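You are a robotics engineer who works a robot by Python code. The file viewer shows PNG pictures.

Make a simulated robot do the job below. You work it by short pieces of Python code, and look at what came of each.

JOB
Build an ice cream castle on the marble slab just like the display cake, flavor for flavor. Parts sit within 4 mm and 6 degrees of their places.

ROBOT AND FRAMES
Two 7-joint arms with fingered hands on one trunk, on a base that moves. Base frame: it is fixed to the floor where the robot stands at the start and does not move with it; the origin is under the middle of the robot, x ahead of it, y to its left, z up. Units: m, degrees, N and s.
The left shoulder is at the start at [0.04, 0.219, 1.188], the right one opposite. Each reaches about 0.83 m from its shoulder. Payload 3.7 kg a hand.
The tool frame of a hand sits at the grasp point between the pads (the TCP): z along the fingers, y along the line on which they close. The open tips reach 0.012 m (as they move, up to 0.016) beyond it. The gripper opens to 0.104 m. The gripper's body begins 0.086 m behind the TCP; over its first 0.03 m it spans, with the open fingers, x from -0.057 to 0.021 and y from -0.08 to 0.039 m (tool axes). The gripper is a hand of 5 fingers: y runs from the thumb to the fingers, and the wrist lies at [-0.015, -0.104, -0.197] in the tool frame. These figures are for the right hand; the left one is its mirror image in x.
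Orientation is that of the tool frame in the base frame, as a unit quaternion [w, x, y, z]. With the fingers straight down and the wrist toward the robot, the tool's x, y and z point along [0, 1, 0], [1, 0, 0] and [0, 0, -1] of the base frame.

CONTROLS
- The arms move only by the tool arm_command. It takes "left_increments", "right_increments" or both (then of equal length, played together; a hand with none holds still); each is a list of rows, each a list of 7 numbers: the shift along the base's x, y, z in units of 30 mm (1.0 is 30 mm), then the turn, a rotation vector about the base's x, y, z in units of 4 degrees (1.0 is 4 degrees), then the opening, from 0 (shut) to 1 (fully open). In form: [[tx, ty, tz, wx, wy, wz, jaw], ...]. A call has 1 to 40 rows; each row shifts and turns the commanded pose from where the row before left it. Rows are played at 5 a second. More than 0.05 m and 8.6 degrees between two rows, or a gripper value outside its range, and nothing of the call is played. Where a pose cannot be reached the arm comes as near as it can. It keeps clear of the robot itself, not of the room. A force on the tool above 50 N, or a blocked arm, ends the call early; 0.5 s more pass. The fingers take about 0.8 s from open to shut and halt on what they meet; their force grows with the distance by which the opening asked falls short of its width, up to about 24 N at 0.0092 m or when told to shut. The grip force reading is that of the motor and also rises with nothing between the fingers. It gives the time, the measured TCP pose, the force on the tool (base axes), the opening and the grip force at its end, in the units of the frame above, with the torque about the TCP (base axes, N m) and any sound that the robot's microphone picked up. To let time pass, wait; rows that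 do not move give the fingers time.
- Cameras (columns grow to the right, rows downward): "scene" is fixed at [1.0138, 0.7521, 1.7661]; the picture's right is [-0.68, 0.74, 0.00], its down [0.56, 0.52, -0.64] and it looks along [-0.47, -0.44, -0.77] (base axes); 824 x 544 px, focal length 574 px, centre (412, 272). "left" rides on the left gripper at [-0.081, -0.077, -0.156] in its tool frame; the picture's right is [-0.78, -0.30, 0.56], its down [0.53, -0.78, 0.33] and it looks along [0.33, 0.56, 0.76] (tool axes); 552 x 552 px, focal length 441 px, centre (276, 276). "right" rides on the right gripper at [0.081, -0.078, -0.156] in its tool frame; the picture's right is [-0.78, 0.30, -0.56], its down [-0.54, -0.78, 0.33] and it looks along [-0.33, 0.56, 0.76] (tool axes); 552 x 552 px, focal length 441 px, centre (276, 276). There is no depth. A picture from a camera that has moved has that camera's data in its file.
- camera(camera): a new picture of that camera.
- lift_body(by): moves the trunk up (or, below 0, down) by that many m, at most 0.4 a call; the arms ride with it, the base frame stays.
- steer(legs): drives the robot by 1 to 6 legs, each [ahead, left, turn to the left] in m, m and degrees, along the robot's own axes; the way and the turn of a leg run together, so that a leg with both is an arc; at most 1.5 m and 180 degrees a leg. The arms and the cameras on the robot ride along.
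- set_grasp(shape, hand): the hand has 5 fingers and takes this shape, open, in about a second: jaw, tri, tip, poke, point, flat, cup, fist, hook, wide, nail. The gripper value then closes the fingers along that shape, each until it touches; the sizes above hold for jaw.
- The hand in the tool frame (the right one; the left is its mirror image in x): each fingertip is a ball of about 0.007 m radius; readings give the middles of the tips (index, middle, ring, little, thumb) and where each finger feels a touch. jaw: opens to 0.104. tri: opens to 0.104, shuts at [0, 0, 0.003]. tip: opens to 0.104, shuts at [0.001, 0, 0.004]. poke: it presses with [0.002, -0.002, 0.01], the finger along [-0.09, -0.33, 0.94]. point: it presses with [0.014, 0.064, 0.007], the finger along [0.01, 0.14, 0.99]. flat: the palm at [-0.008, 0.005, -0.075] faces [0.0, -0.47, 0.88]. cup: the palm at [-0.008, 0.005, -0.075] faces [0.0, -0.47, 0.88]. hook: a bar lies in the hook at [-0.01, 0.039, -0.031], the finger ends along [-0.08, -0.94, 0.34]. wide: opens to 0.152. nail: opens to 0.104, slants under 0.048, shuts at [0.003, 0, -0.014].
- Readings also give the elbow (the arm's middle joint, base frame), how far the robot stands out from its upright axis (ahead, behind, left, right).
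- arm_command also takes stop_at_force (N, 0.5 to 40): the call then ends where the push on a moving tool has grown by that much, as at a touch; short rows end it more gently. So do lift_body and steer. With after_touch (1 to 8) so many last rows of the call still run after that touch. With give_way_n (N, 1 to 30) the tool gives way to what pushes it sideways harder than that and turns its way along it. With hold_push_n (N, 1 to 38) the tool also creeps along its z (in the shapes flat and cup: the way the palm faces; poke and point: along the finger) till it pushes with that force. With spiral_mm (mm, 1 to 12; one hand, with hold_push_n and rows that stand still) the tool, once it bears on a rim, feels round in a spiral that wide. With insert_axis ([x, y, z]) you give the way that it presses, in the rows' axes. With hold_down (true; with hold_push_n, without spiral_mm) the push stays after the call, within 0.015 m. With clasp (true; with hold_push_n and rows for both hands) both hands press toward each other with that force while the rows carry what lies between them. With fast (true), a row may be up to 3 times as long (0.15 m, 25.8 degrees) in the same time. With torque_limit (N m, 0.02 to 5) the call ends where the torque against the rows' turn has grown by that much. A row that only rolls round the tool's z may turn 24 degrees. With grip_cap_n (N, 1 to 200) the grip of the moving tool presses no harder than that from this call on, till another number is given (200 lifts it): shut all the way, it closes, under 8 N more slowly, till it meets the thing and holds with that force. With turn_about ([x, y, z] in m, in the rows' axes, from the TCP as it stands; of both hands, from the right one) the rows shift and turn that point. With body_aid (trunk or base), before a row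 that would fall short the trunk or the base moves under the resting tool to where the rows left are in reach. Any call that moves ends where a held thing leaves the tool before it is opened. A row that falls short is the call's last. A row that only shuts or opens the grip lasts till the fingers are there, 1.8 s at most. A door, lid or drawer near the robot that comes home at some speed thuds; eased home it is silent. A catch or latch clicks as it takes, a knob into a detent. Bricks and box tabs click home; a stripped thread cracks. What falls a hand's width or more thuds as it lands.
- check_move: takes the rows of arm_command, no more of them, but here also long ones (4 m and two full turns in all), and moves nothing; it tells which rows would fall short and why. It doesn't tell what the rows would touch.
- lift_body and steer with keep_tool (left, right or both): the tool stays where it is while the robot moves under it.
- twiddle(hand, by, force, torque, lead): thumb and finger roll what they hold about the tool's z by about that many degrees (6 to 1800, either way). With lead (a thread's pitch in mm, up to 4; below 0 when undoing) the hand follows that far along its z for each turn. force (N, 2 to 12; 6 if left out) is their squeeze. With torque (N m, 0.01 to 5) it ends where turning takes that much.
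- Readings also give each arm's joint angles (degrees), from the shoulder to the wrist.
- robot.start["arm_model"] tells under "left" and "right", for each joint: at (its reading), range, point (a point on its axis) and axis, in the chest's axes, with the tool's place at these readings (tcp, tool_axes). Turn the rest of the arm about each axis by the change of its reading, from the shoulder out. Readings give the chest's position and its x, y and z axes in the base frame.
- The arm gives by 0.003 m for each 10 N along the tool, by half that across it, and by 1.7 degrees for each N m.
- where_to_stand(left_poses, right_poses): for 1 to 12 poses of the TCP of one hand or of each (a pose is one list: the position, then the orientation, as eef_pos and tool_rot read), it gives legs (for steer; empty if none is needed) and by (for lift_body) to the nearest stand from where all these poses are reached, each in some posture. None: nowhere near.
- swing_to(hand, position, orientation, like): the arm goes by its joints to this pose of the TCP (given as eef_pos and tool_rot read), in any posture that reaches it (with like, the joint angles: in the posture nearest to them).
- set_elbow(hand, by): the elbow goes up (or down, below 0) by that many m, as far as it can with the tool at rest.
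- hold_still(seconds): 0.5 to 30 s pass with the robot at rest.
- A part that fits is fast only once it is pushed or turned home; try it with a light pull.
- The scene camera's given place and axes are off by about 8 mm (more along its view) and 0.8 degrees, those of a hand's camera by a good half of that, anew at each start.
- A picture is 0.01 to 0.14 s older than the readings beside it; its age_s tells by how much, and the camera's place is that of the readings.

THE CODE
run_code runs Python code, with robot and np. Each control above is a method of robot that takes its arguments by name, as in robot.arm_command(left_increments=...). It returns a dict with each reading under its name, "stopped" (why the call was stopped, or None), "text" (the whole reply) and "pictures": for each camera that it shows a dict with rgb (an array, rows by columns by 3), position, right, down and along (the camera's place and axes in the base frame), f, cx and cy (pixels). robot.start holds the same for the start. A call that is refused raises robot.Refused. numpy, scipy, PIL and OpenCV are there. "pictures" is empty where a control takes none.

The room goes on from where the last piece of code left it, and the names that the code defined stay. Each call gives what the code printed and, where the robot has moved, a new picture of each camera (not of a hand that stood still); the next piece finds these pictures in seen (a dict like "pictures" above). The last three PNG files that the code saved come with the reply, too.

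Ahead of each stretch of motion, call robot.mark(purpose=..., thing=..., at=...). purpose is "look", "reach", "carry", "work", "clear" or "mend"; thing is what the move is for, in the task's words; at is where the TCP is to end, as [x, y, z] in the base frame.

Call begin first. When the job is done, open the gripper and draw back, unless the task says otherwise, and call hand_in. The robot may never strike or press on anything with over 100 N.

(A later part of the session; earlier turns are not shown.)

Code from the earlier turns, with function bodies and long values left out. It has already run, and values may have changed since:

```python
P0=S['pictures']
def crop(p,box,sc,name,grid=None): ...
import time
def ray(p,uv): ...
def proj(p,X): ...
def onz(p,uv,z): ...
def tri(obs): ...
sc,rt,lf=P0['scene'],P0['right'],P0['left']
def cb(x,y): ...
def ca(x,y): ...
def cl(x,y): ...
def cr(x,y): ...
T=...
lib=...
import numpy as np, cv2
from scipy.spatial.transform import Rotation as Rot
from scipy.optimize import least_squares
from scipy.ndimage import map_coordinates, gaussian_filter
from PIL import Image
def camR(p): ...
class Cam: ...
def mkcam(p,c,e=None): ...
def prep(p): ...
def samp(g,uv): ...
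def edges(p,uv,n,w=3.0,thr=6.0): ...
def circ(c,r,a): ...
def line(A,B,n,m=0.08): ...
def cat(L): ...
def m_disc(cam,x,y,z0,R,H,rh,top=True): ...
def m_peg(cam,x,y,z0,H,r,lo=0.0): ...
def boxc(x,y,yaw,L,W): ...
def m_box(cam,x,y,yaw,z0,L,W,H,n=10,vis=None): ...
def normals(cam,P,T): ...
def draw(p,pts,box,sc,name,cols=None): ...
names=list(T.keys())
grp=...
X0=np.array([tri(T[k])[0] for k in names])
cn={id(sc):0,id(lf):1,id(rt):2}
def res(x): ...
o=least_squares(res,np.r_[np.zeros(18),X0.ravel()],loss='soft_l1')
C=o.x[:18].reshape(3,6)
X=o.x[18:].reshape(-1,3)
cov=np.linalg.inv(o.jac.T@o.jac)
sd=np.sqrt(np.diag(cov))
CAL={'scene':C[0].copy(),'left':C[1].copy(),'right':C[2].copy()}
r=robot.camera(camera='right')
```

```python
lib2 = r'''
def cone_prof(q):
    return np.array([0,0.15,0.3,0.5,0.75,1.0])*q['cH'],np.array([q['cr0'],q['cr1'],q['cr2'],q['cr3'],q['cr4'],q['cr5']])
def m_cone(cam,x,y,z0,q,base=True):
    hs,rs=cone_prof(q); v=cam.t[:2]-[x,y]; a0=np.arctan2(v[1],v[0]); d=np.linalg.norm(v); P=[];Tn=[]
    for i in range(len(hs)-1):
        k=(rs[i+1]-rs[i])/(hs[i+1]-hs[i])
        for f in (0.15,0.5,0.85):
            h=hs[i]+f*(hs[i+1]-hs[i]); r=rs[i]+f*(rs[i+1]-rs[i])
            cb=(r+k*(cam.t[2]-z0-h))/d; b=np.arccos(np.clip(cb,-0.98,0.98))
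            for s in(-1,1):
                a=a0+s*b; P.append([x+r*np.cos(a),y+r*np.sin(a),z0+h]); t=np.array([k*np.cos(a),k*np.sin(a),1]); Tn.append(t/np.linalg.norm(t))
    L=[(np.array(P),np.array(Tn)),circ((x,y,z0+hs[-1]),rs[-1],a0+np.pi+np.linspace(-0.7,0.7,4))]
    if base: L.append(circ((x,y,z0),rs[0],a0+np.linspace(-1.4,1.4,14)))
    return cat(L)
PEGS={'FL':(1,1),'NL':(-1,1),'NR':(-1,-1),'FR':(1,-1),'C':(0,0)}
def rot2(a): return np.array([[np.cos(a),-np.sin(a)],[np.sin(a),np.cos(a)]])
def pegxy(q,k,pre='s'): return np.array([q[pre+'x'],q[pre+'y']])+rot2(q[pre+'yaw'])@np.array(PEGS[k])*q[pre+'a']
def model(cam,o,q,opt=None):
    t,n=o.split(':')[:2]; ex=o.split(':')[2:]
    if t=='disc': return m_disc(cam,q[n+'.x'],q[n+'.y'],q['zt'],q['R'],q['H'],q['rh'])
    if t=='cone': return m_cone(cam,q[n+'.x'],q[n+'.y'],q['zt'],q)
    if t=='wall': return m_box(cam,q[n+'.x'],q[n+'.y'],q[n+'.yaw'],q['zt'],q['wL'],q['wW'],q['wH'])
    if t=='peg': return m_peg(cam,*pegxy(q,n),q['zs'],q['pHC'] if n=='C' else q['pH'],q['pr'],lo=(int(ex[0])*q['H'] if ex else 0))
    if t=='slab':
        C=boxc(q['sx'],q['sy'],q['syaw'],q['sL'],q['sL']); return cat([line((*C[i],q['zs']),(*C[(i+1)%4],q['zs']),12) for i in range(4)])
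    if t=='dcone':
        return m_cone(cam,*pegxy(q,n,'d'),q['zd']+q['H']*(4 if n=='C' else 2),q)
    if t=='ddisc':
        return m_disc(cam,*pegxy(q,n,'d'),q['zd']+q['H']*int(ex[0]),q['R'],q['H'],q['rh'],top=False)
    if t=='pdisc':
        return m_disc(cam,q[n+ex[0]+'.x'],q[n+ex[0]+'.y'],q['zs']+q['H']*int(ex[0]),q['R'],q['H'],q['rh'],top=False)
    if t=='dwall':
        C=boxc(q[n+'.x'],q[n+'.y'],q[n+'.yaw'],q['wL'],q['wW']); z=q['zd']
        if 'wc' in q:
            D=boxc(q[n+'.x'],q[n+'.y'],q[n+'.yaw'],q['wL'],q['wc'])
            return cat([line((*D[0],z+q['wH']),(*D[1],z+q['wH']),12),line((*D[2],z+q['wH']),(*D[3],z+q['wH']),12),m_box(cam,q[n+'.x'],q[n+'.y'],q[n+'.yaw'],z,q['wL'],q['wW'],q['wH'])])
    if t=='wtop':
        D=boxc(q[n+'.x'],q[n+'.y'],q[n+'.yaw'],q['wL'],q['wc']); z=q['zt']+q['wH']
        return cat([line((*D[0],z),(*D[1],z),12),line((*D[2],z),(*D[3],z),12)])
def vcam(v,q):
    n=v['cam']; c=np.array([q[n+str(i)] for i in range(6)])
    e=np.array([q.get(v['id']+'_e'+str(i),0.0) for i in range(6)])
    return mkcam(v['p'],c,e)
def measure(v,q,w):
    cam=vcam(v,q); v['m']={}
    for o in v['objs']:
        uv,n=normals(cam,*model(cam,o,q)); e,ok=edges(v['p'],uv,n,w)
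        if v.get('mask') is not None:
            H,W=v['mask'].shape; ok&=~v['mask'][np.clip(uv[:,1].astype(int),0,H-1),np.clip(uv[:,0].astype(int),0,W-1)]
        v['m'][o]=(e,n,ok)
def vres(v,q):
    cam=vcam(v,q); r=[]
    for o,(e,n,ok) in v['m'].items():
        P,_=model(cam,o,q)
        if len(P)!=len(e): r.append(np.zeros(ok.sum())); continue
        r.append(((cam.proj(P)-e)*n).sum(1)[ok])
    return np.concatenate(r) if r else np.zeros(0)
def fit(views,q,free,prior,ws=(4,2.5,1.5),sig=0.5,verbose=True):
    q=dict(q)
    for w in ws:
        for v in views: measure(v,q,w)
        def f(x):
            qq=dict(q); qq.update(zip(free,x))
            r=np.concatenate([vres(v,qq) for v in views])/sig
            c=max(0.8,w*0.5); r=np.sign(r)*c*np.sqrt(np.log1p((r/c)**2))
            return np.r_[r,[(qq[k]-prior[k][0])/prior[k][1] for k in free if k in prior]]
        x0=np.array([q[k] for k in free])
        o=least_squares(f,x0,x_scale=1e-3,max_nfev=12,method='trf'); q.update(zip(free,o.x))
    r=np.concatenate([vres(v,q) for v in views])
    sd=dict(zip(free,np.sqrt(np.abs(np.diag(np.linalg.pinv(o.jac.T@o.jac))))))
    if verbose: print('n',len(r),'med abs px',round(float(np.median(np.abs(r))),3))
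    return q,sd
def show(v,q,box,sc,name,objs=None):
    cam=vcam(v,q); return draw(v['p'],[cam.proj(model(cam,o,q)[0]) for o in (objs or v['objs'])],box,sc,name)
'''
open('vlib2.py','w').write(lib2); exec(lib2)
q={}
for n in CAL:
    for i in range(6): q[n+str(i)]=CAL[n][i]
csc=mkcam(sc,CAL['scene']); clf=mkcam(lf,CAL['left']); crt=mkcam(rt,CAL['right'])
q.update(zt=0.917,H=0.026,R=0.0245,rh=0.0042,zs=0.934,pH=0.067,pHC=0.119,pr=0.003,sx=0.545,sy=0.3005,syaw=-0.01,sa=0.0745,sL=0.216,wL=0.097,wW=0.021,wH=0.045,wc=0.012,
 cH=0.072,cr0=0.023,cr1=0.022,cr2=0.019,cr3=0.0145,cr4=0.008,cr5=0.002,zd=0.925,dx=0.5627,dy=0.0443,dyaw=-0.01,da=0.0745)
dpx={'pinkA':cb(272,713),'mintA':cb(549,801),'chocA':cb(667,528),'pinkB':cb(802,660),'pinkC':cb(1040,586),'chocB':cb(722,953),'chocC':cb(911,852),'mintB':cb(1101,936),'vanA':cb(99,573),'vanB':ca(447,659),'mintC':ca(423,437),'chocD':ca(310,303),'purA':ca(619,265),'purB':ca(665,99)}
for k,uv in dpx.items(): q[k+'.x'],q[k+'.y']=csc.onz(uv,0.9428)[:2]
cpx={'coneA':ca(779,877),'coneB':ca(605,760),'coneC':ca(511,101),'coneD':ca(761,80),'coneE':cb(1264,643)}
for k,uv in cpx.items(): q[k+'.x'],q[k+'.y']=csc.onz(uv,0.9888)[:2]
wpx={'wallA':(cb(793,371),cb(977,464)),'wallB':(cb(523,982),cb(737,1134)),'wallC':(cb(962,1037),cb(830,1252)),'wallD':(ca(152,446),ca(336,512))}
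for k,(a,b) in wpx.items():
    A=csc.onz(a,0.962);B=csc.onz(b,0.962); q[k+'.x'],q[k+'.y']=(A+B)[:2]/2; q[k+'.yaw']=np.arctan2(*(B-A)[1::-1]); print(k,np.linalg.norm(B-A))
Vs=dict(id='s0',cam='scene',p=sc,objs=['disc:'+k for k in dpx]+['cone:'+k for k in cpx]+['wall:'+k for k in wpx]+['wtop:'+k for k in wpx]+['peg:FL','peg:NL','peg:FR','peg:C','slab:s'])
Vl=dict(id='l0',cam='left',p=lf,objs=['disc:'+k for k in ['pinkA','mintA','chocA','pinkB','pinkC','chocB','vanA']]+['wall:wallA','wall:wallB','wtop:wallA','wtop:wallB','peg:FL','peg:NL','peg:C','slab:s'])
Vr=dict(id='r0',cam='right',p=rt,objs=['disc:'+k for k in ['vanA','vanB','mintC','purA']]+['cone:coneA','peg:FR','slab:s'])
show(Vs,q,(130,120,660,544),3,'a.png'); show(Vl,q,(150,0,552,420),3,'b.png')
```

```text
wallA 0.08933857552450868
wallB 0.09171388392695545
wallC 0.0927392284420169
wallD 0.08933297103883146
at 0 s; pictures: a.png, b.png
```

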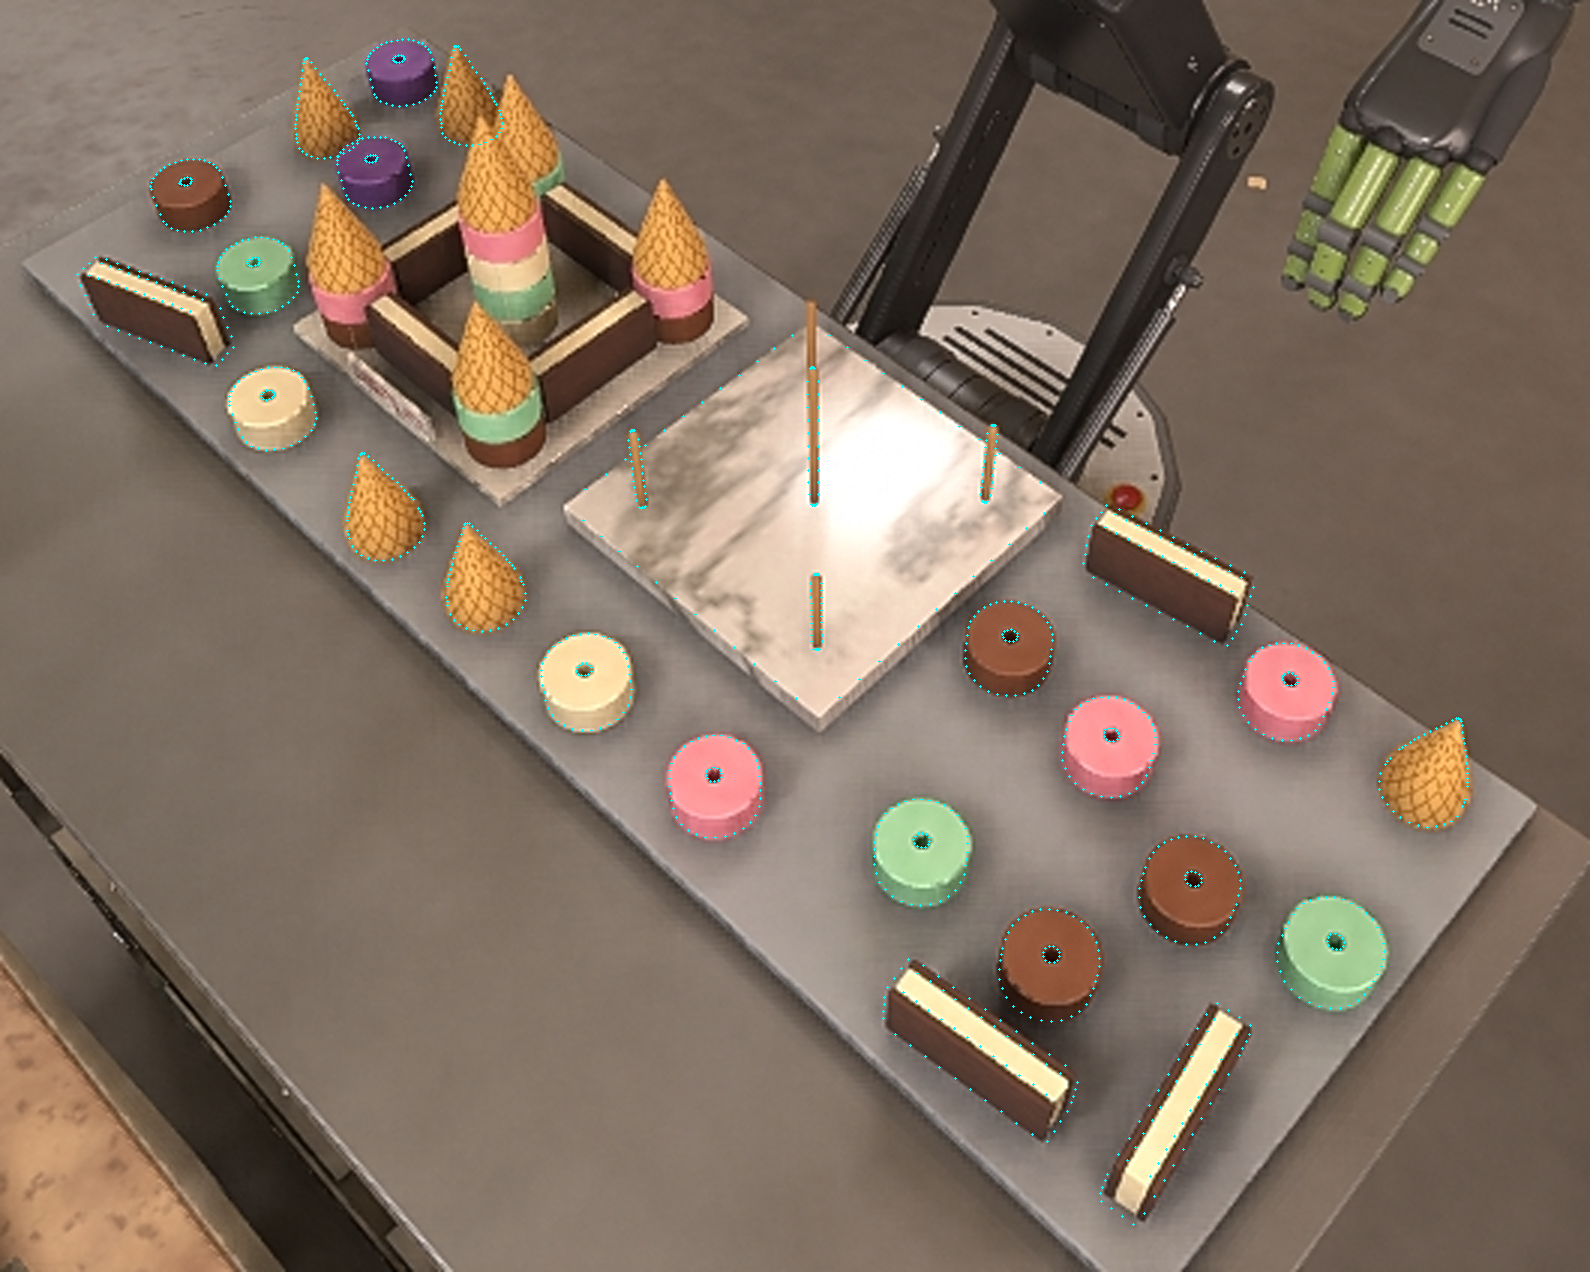

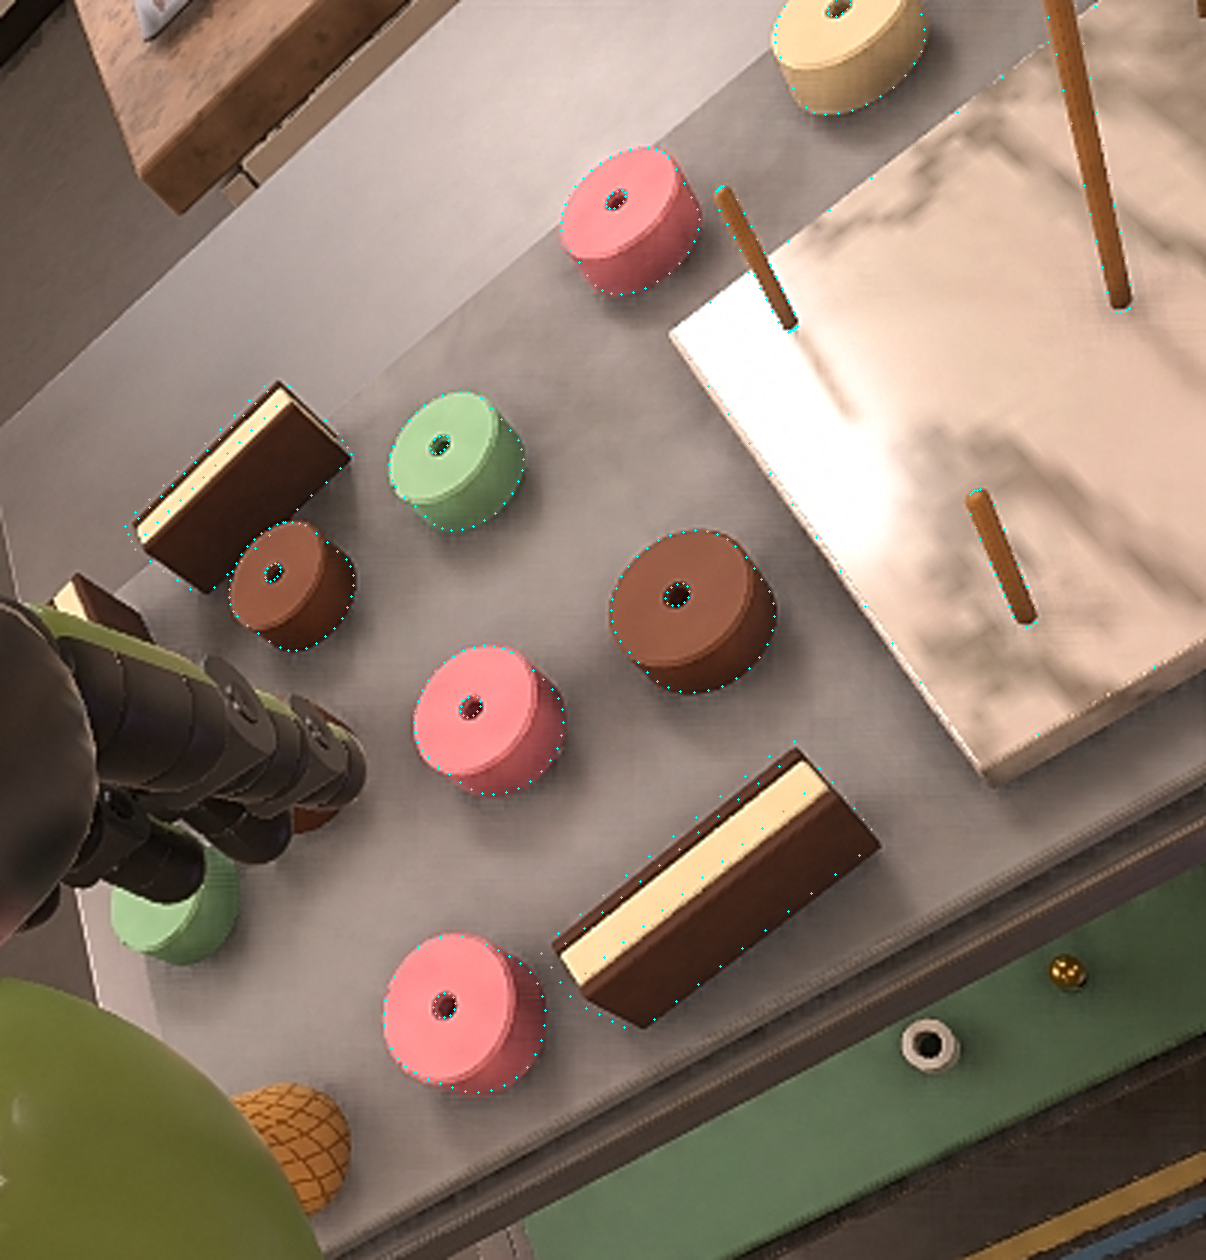

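```python
q.update(wL=0.093,wH=0.043)
prior={}
for i in range(6):
    prior['scene'+str(i)]=(0,0.007 if i<3 else 0.010)
    for n in('left','right'): prior[n+str(i)]=(0,0.0035 if i<3 else 0.006)
camk=list(prior.keys())
shape=['zt','H','R','rh','zs','pH','pHC','pr','sx','sy','syaw','sa','sL','wL','wW','wH','wc','cH','cr0','cr1','cr2','cr3','cr4','cr5']
objk=[k+s for k in list(dpx)+list(cpx) for s in('.x','.y')]+[k+s for k in wpx for s in('.x','.y','.yaw')]
t=time.time()
q,sd=fit([Vs,Vl,Vr],q,camk+shape+objk,prior,ws=(3.5,2.5,1.5))
print(time.time()-t)
print({k:round(q[k],4) for k in camk+shape})
for k in list(dpx)+list(cpx)+list(wpx): print(k,round(q[k+'.x'],4),round(q[k+'.y'],4),np.round(np.degrees(q.get(k+'.yaw',0)),1))
for k,(a,b,y) in {'dwF':(1,0,np.pi/2),'dwN':(-1,0,np.pi/2),'dwL':(0,1,0),'dwR':(0,-1,0)}.items():
    q[k+'.x'],q[k+'.y']=np.array([q['dx'],q['dy']])+rot2(q['dyaw'])@np.array([a,b])*q['da']; q[k+'.yaw']=y+q['dyaw']
dob=['dcone:'+k for k in PEGS]+['dwall:dw'+k for k in 'FNLR']
Ds=dict(id='s0',cam='scene',p=sc,objs=dob+['ddisc:FL:0','ddisc:FL:1','ddisc:NL:0','ddisc:NL:1','ddisc:FR:1','ddisc:C:1','ddisc:C:2','ddisc:C:3'])
Dr=dict(id='r0',cam='right',p=rt,objs=dob+['ddisc:NL:0','ddisc:NL:1','ddisc:NR:0','ddisc:NR:1','ddisc:C:0','ddisc:C:1','ddisc:C:2','ddisc:C:3'])
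dk=['dx','dy','dyaw','da','zd']+['dw'+k+s for k in 'FNLR' for s in('.x','.y','.yaw')]
q,sd2=fit([Ds,Dr],q,dk,{},ws=(3,2,1.5))
print({k:round(q[k],4) for k in dk})
for k in 'FNLR': print(k,rot2(-q['dyaw'])@(np.array([q['dw'+k+'.x']-q['dx'],q['dw'+k+'.y']-q['dy']])),np.degrees(q['dw'+k+'.yaw']-q['dyaw']))
show(Ds,q,(220,135,390,295),6,'a.png'); show(Dr,q,(0,150,300,440),4,'b.png')
```

```text
n 2165 med abs px 0.155
59.37556505203247
{'scene0': np.float64(0.0021), 'left0': np.float64(0.0018), 'right0': np.float64(-0.0011), 'scene1': np.float64(0.0048), 'left1': np.float64(-0.0014), 'right1': np.float64(-0.0006), 'scene2': np.float64(-0.0011), 'left2': np.float64(-0.0011), 'right2': np.float64(-0.0009), 'scene3': np.float64(-0.0047), 'left3': np.float64(0.0016), 'right3': np.float64(-0.0067), 'scene4': np.float64(0.0008), 'left4': np.float64(-0.005), 'right4': np.float64(0.004), 'scene5': np.float64(-0.009), 'left5': np.float64(-0.0006), 'right5': np.float64(0.0007), 'zt': np.float64(0.9176), 'H': np.float64(0.0244), 'R': np.float64(0.0256), 'rh': np.float64(0.0043), 'zs': np.float64(0.9343), 'pH': np.float64(0.0662), 'pHC': np.float64(0.1176), 'pr': np.float64(0.0028), 'sx': np.float64(0.5449), 'sy': np.float64(0.3006), 'syaw': np.float64(-0.0108), 'sa': np.float64(0.0742), 'sL': np.float64(0.2175), 'wL': np.float64(0.093), 'wW': np.float64(0.0225), 'wH': np.float64(0.0418), 'wc': np.float64(0.0125), 'cH': np.float64(0.0691), 'cr0': np.float64(0.0235), 'cr1': np.float64(0.0233), 'cr2': np.float64(0.02), 'cr3': np.float64(0.0148), 'cr4': np.float64(0.0081), 'cr5': np.float64(0.0017)}
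pinkA 0.7222 0.3948 0.0
mintA 0.6753 0.5023 0.0
chocA 0.5441 0.4547 0.0
pinkB 0.5559 0.5363 0.0
pinkC 0.4591 0.588 0.0
chocB 0.6777 0.5906 0.0
chocC 0.5956 0.6188 0.0
mintB 0.5749 0.6916 0.0
vanA 0.7257 0.2944 0.0
vanB 0.7259 -0.0087 0.0
mintC 0.6606 -0.1172 0.0
chocD 0.6459 -0.2219 0.0
purA 0.54 -0.1456 0.0
purB 0.4551 -0.2242 0.0
coneA 0.7236 0.1991 0.0
coneB 0.7321 0.1143 0.0
coneC 0.5325 -0.2177 0.0
coneD 0.4488 -0.1522 0.0
coneE 0.4528 0.6758 0.0
wallA 0.4445 0.492 98.0
wallB 0.7389 0.5937 95.8
wallC 0.6962 0.6825 7.3
wallD 0.7309 -0.1305 107.3
n 1194 med abs px 0.347
{'dx': np.float64(0.5628), 'dy': np.float64(0.0433), 'dyaw': np.float64(-0.0071), 'da': np.float64(0.0746), 'zd': np.float64(0.9267), 'dwF.x': np.float64(0.6374), 'dwF.y': np.float64(0.0435), 'dwF.yaw': np.float64(1.585), 'dwN.x': np.float64(0.4883), 'dwN.y': np.float64(0.0444), 'dwN.yaw': np.float64(1.5647), 'dwL.x': np.float64(0.5632), 'dwL.y': np.float64(0.1181), 'dwL.yaw': np.float64(-0.0061), 'dwR.x': np.float64(0.5621), 'dwR.y': np.float64(-0.0304), 'dwR.yaw': np.float64(-0.0056)}
F [0.0745 0.0007] 91.22282328489527
N [-0.0746  0.0006] 90.0572247099173
L [-0.0002  0.0747] 0.06169536463393921
R [-0.0002 -0.0738] 0.08780826520066497
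at 0 s; pictures: a.png, b.png
```

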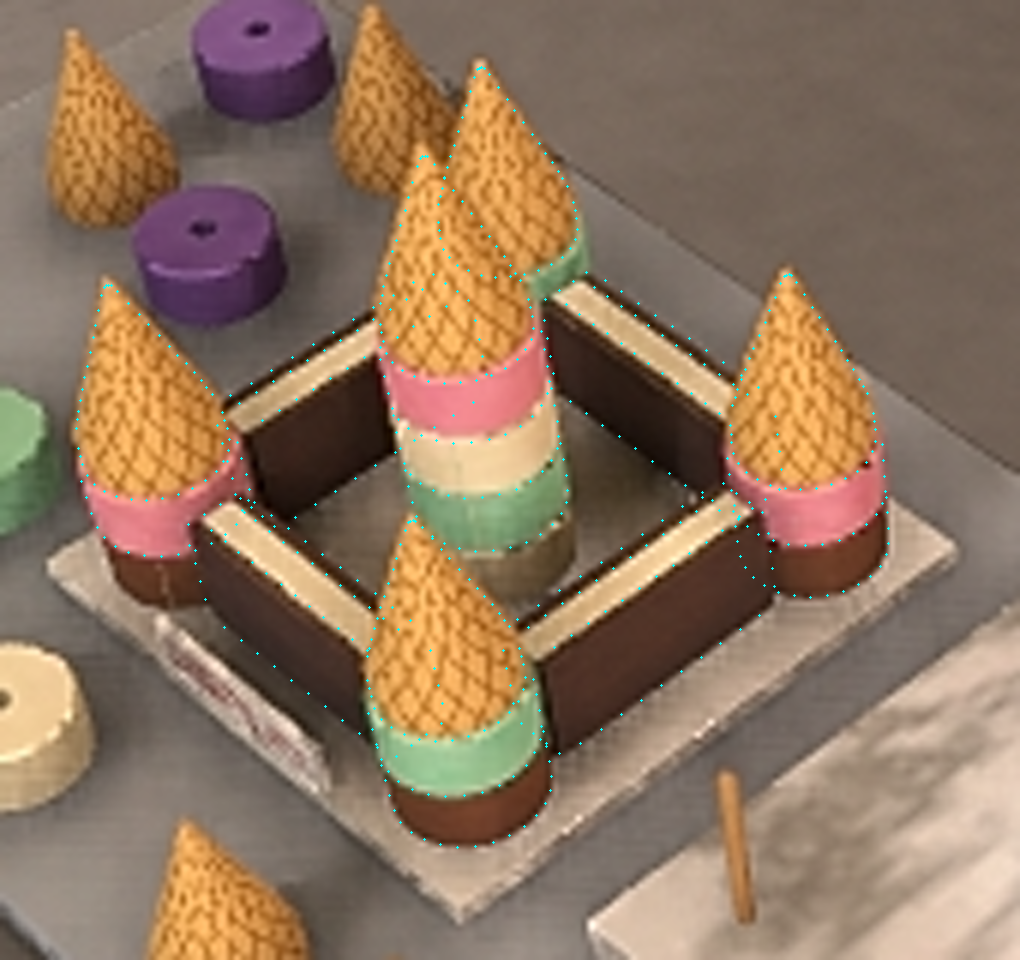

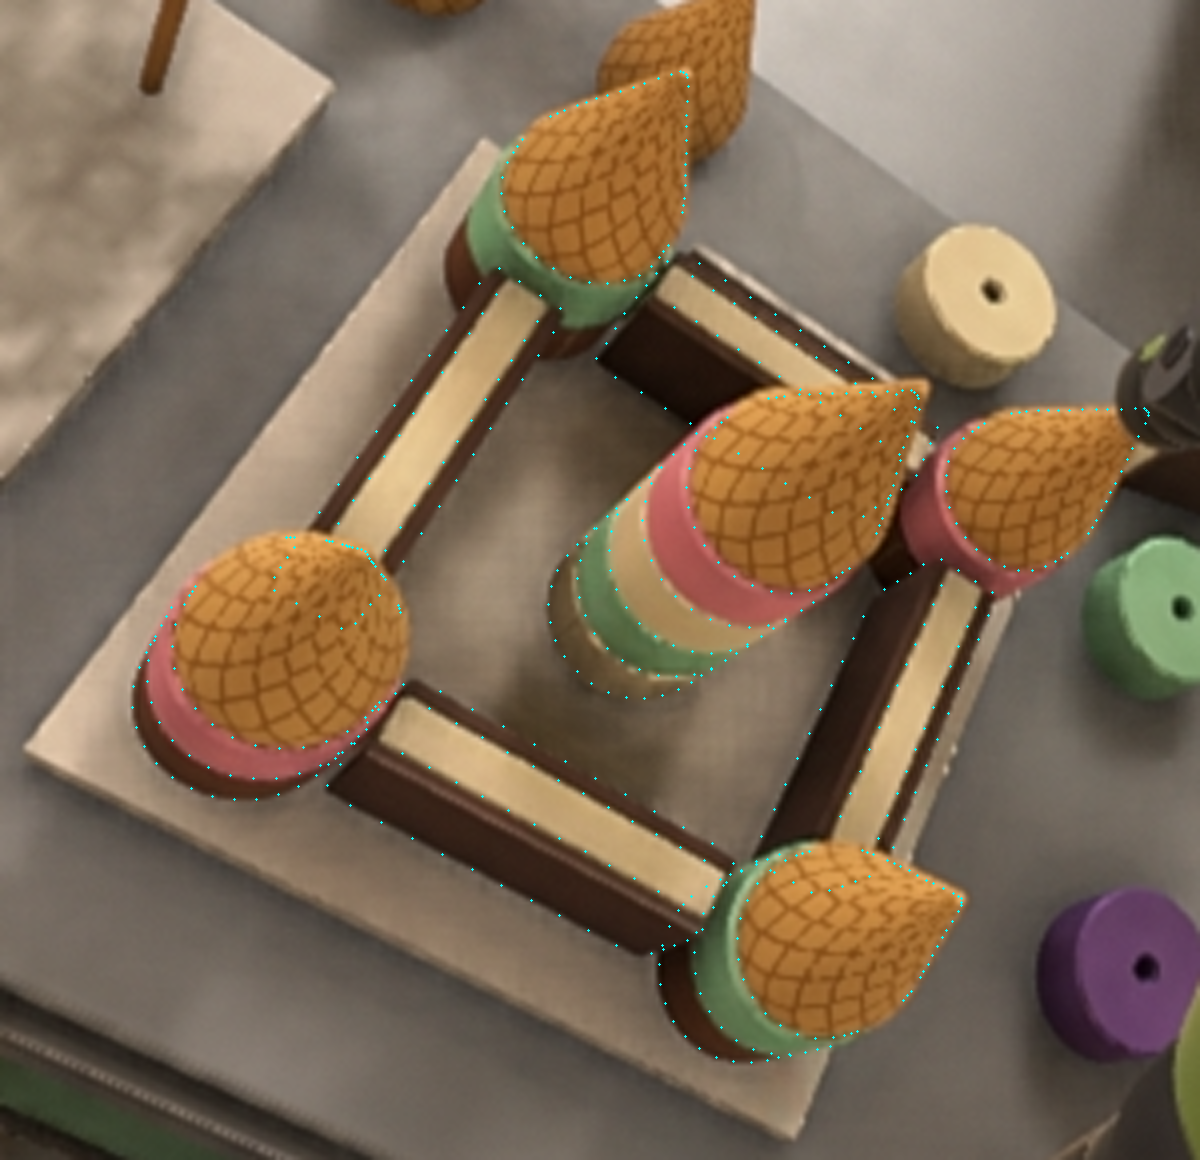

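```python
lib3=r'''
def Rz(d): return Rot.from_euler('z',d,degrees=True).as_matrix()
R0=np.array([[0,1,0],[1,0,0],[0,0,-1.0]]).T
def Rtool(yaw): return Rz(yaw)@R0
def quat(R): x,y,z,w=Rot.from_matrix(R).as_quat(); return [float(w),float(x),float(y),float(z)]
def q2R(qq): return Rot.from_quat([qq[1],qq[2],qq[3],qq[0]]).as_matrix()
AM=robot.start['arm_model']
def fk(h,j):
    m=AM[h]; R=np.eye(3); t=np.zeros(3); pts=[]; axs=[]
    for i in range(7):
        a=np.array(m['axis'][i]); a=a/np.linalg.norm(a); p=np.array(m['point'][i])
        pts.append(R@p+t); axs.append(R@a)
        Ri=Rot.from_rotvec(a*np.radians(j[i]-m['at'][i])).as_matrix()
        t=t+R@(p-Ri@p); R=R@Ri
    return R@np.array(m['tcp'])+t,R@np.array(m['tool_axes']).T,np.array(pts),np.array(axs)
def ik(h,P,R,chest,j0,ez=None):
    lo,hi=np.array(AM[h]['range']).T
    def f(j):
        p,Rr,pts,_=fk(h,j)
        r=np.r_[(p+chest-P)*1000,Rot.from_matrix(Rr@R.T).as_rotvec()*200,(j-j0)*0.002]
        if ez is not None: r=np.r_[r,(pts[3,2]+chest[2]-ez)*10]
        return r
    o=least_squares(f,np.clip(j0,lo+3.1,hi-3.1),bounds=(lo+3,hi-3),max_nfev=60)
    p,Rr,pts,_=fk(h,o.x); return o.x,np.linalg.norm(o.fun[:6]),pts+chest
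'''
open('vlib3.py','w').write(lib3); exec(lib3)
def XY(k): return np.array([q[k+'.x'],q[k+'.y']]) if k+'.x' in q else pegxy(q,k)
def pose(k,z,yaw): return [*map(float,XY(k)),z,*quat(Rtool(yaw))]
Lp=[pose('chocB',.93,-20),pose('wallB',.945,6),pose('wallC',.945,-83),pose('coneE',.93,0),pose('wallA',.945,8),pose('pinkA',.93,-45),pose('FR',.97,-30),pose('NR',.95,-45),pose('C',1.1,-30),[0.545,0.375,.96,*quat(Rtool(-90))],[0.62,0.3,.96,*quat(Rtool(0))],[0.47,0.3,.96,*quat(Rtool(0))]]
Rp=[pose('chocD',.93,20),pose('wallD',.945,17),pose('coneC',.93,0),pose('coneD',.93,0),pose('vanB',.93,80),pose('coneB',.93,80),pose('FR',.95,45),pose('NR',.97,45),pose('C',1.1,45),[0.545,0.226,.96,*quat(Rtool(90))]]
print(robot.where_to_stand(left_poses=Lp,right_poses=Rp)['text'])
for chest in ([0.002,0.003,1.188],[0.002,0.2,1.188],[0.002,0.25,1.23]):
    print('chest',chest)
    for h,PP in(('left',Lp),('right',Rp)):
        for p in PP:
            j,e,pts=ik(h,np.array(p[:3]),q2R(p[3:]),np.array(chest),np.array([60,50,-60,70,60,-50,0.]) if h=='left' else np.array([70,40,-70,70,-70,50,-60.]),ez=1.2)
            print(h,np.round(p[:3],2),round(e,1),np.round(j),np.round(pts[3],2),'sw',round(np.linalg.norm(pts[5]-pts[1]),3))
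```

```text
legs: None
by: None
chest [0.002, 0.003, 1.188]
left [0.68 0.59 0.93] 55.0 [ 79.  40. -47.   8.  85. -55. -63.] [0.29 0.41 1.15] sw 0.611
left [0.74 0.59 0.94] 68.5 [ 81.  35. -59.   8.  79. -40. -28.] [0.31 0.39 1.16] sw 0.611
left [0.7  0.68 0.94] 174.5 [  83.   44.  -68.    8.  103.  -70. -122.] [0.28 0.43 1.17] sw 0.611
left [0.45 0.68 0.93] 0.0 [ 72.  81. -82.  52. 117. -50. -40.] [0.11 0.53 1.17] sw 0.566
left [0.44 0.49 0.94] 0.0 [ 40.  92. -51. 104.  72. -46.  29.] [0.05 0.54 1.19] sw 0.407
left [0.72 0.39 0.93] 42.3 [ 81.  25. -57.   8.  94. -63. -72.] [0.33 0.34 1.16] sw 0.611
left [0.62 0.23 0.97] 0.0 [ 93.  45. -99.  78.  92. -47.   3.] [0.28 0.43 1.2 ] sw 0.5
left [0.47 0.23 0.95] 0.1 [ 82.  66. -89. 111.  86. -49.  -1.] [0.18 0.5  1.17] sw 0.38
left [0.54 0.3  1.1 ] 0.0 [ 91.  61. -71.  90.  91. -73.  -0.] [0.21 0.49 1.2 ] sw 0.459
left [0.55 0.38 0.96] 0.0 [  93.   47. -106.   44.  139.  -86.  -99.] [0.27 0.44 1.2 ] sw 0.581
left [0.62 0.3  0.96] 0.0 [  93.   50. -101.   83.   70.  -52.   42.] [0.26 0.45 1.2 ] sw 0.485
left [0.47 0.3  0.96] 0.0 [  95.   72. -102.  120.   57.  -60.   58.] [0.16 0.52 1.2 ] sw 0.34
right [ 0.65 -0.22  0.93] 0.0 [  94.   39. -109.   72.  -92.   39. -162.] [ 0.3 -0.4  1.2] sw 0.518
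right [ 0.73 -0.13  0.94] 5.9 [  88.   13. -100.   37.  -90.   45. -169.] [ 0.35 -0.27  1.18] sw 0.591
right [ 0.53 -0.22  0.93] 0.0 [  95.   52. -108.  108. -127.   58. -110.] [ 0.25 -0.46  1.2 ] sw 0.392
right [ 0.45 -0.15  0.93] 0.0 [  95.   48. -109.  126. -135.   72.  -91.] [ 0.27 -0.44  1.2 ] sw 0.314
right [ 0.73 -0.01  0.93] 55.1 [  85.   -6. -104.    8.  -42.   60.  103.] [ 0.35 -0.17  1.16] sw 0.611
right [0.73 0.11 0.93] 80.7 [  84.  -16. -106.    8.  -42.   49.  111.] [ 0.34 -0.11  1.15] sw 0.611
right [0.62 0.23 0.95] 22.5 [  85.  -20.  -94.   31.  -98.   45. -169.] [ 0.33 -0.09  1.16] sw 0.598
right [0.47 0.23 0.97] 0.0 [  93.  -10.  -98.   73. -112.   55. -133.] [ 0.35 -0.14  1.2 ] sw 0.515
right [0.54 0.3  1.1 ] 38.6 [ 102.  -20.  -90.   46.  -95.   53. -153.] [ 0.33 -0.09  1.25] sw 0.577
right [0.55 0.23 0.96] 13.2 [ 86. -20. -90.  27. -65.  59. 129.] [ 0.33 -0.09  1.17] sw 0.602
chest [0.002, 0.2, 1.188]
left [0.68 0.59 0.93] 0.0 [  88.   40. -103.   37.  120.  -47.  -33.] [0.3  0.6  1.18] sw 0.591
left [0.74 0.59 0.94] 7.4 [ 82.  19. -38.   7.  47. -50. -11.] [0.34 0.51 1.16] sw 0.611
left [0.7  0.68 0.94] 97.2 [  85.   33.  -79.    8.  115.  -78. -110.] [0.32 0.57 1.17] sw 0.611
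left [0.45 0.68 0.93] 0.0 [ 65.  89. -77. 102.  77. -43.  18.] [0.06 0.73 1.18] sw 0.417
left [0.44 0.49 0.94] 0.0 [  97.   73. -108.  126.   49.  -65.   73.] [0.15 0.71 1.2 ] sw 0.311
left [0.72 0.39 0.93] 9.0 [ 82.   9. -65.   7.  96. -60. -56.] [0.36 0.45 1.16] sw 0.611
left [0.62 0.23 0.97] 0.0 [ 92.  21. -98.  74.  76. -50.  30.] [0.34 0.51 1.2 ] sw 0.511
left [0.47 0.23 0.95] 0.0 [  93.   35. -101.  110.   66.  -49.   40.] [0.31 0.58 1.2 ] sw 0.383
left [0.54 0.3  1.1 ] 0.0 [ 91.  37. -71.  96.  75. -77.  29.] [0.3  0.59 1.2 ] sw 0.438
left [0.55 0.38 0.96] 0.0 [ 91.  40. -98.  70. 128. -67. -70.] [0.3  0.6  1.19] sw 0.524
left [0.62 0.3  0.96] 0.0 [  92.   27. -100.   82.   60.  -63.   66.] [0.33 0.54 1.2 ] sw 0.486
left [0.47 0.3  0.96] 0.0 [  93.   38. -100.  120.   51.  -78.   88.] [0.3 0.6 1.2] sw 0.342
right [ 0.65 -0.22  0.93] 47.4 [ 102.   53. -125.   71.  -90.   29. -169.] [ 0.24 -0.27  1.22] sw 0.519
right [ 0.73 -0.13  0.94] 42.3 [  92.   35. -109.   51.  -90.   36. -169.] [ 0.31 -0.19  1.19] sw 0.567
right [ 0.53 -0.22  0.93] 0.0 [  99.   72. -113.   94. -107.   42. -148.] [ 0.16 -0.32  1.2 ] sw 0.445
right [ 0.45 -0.15  0.93] 0.0 [ 106.   80. -119.  120. -125.   50. -127.] [ 0.11 -0.33  1.2 ] sw 0.342
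right [ 0.73 -0.01  0.93] 53.1 [  85.   11. -106.    8.  -37.   70.   89.] [ 0.35 -0.06  1.16] sw 0.611
right [0.73 0.11 0.93] 54.0 [  86.    0. -113.    8.  -31.   63.   97.] [ 0.36 -0.01  1.16] sw 0.611
right [0.62 0.23 0.95] 4.3 [  92.   12. -103.   65.  -90.   43. -169.] [ 0.35 -0.07  1.2 ] sw 0.536
right [0.47 0.23 0.97] 0.0 [  93.   25.  -97.  106. -114.   54. -136.] [ 0.34 -0.14  1.2 ] sw 0.402
right [0.54 0.3  1.1 ] 0.0 [  92.    6.  -72.   74. -107.   74. -157.] [ 0.36 -0.03  1.21] sw 0.513
right [0.55 0.23 0.96] 0.0 [  93.   14. -102.   64.  -53.   55.  127.] [ 0.35 -0.08  1.2 ] sw 0.539
chest [0.002, 0.25, 1.23]
left [0.68 0.59 0.93] 0.0 [ 79.  39. -89.  44. 101. -44. -21.] [0.3  0.65 1.18] sw 0.58
left [0.74 0.59 0.94] 1.6 [ 79.  15. -46.   7.  52. -47.  -5.] [0.35 0.53 1.18] sw 0.611
left [0.7  0.68 0.94] 84.2 [  82.   29.  -85.    8.  124.  -76. -109.] [0.32 0.6  1.19] sw 0.611
left [0.45 0.68 0.93] 0.0 [ 37.  84. -54. 107.  61. -43.  33.] [0.08 0.78 1.2 ] sw 0.395
left [0.44 0.49 0.94] 0.0 [ 79.  64. -96. 126.  39. -71.  82.] [0.2  0.74 1.2 ] sw 0.312
left [0.72 0.39 0.93] 11.0 [ 79.   4. -75.   8. 104. -54. -54.] [0.35 0.47 1.18] sw 0.611
left [0.62 0.23 0.97] 0.0 [ 84.  13. -93.  68.  67. -51.  33.] [0.35 0.52 1.2 ] sw 0.529
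left [0.47 0.23 0.95] 0.0 [ 84.  27. -99. 104.  57. -51.  45.] [0.33 0.59 1.2 ] sw 0.406
left [0.54 0.3  1.1 ] 0.0 [ 82.  29. -67.  96.  65. -79.  33.] [0.32 0.61 1.2 ] sw 0.438
left [0.55 0.38 0.96] 0.0 [ 83.  35. -92.  69. 120. -63. -65.] [0.31 0.63 1.2 ] sw 0.525
left [0.62 0.3  0.96] 0.0 [ 84.  19. -95.  77.  52. -65.  68.] [0.35 0.55 1.2 ] sw 0.504
left [0.47 0.3  0.96] 0.0 [ 84.  29. -98. 114.  44. -82.  91.] [0.33 0.6  1.2 ] sw 0.366
right [ 0.65 -0.22  0.93] 61.5 [  99.   53. -132.   67.  -90.   19. -169.] [ 0.24 -0.22  1.25] sw 0.531
right [ 0.73 -0.13  0.94] 55.6 [  89.   37. -114.   50.  -90.   29. -169.] [ 0.3  -0.15  1.22] sw 0.57
right [ 0.53 -0.22  0.93] 0.0 [  74.   73.  -88.   85. -104.   40. -162.] [ 0.15 -0.27  1.2 ] sw 0.478
right [ 0.45 -0.15  0.93] 0.0 [  51.   84.  -68.  112. -124.   45. -139.] [ 0.09 -0.29  1.2 ] sw 0.375
right [ 0.73 -0.01  0.93] 62.2 [  82.   15. -106.    8.  -36.   68.   84.] [ 0.35 -0.03  1.18] sw 0.611
right [0.73 0.11 0.93] 57.3 [  81.    5. -104.    8.  -39.   62.   92.] [0.35 0.02 1.18] sw 0.611
right [0.62 0.23 0.95] 8.5 [  91.   19. -110.   70.  -90.   35. -169.] [ 0.35 -0.06  1.23] sw 0.524
right [0.47 0.23 0.97] 0.0 [  84.   34.  -95.  109. -119.   53. -141.] [ 0.31 -0.13  1.2 ] sw 0.388
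right [0.54 0.3  1.1 ] 0.0 [  85.   14.  -70.   83. -111.   73. -159.] [ 0.35 -0.03  1.21] sw 0.484
right [0.55 0.23 0.96] 0.0 [ 85.  22. -95.  66. -62.  57. 124.] [ 0.34 -0.07  1.2 ] sw 0.532
at 0 s; pictures: scene
```

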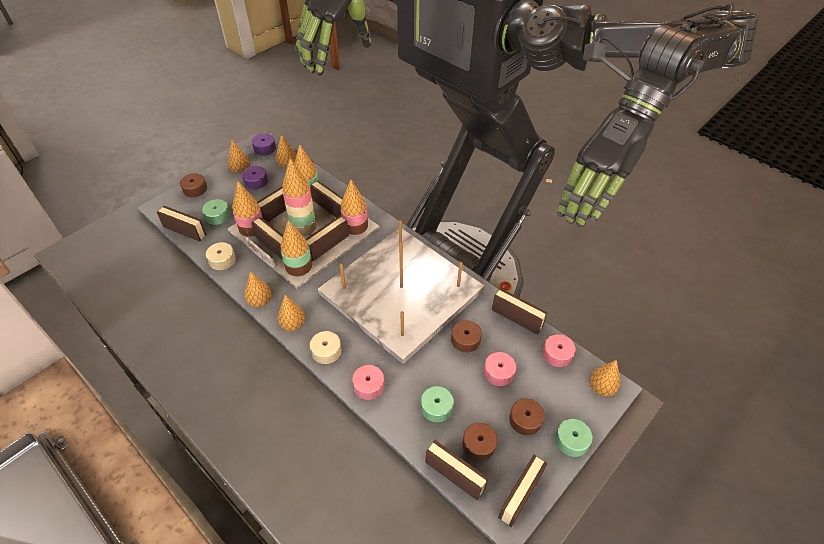

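```python
def bright(p,g=0.55):
    return (255*(np.asarray(p['rgb'])/255.)**g).astype(np.uint8)
crop(bright(lf),(220,220,552,552),4,'a.png',20)
crop(bright(rt),(0,330,380,552),4,'b.png',20)
crop(bright(sc,0.7),(380,0,640,330),4,'c.png',20)
```

```text
at 0 s; pictures: a.png, b.png, c.png
```

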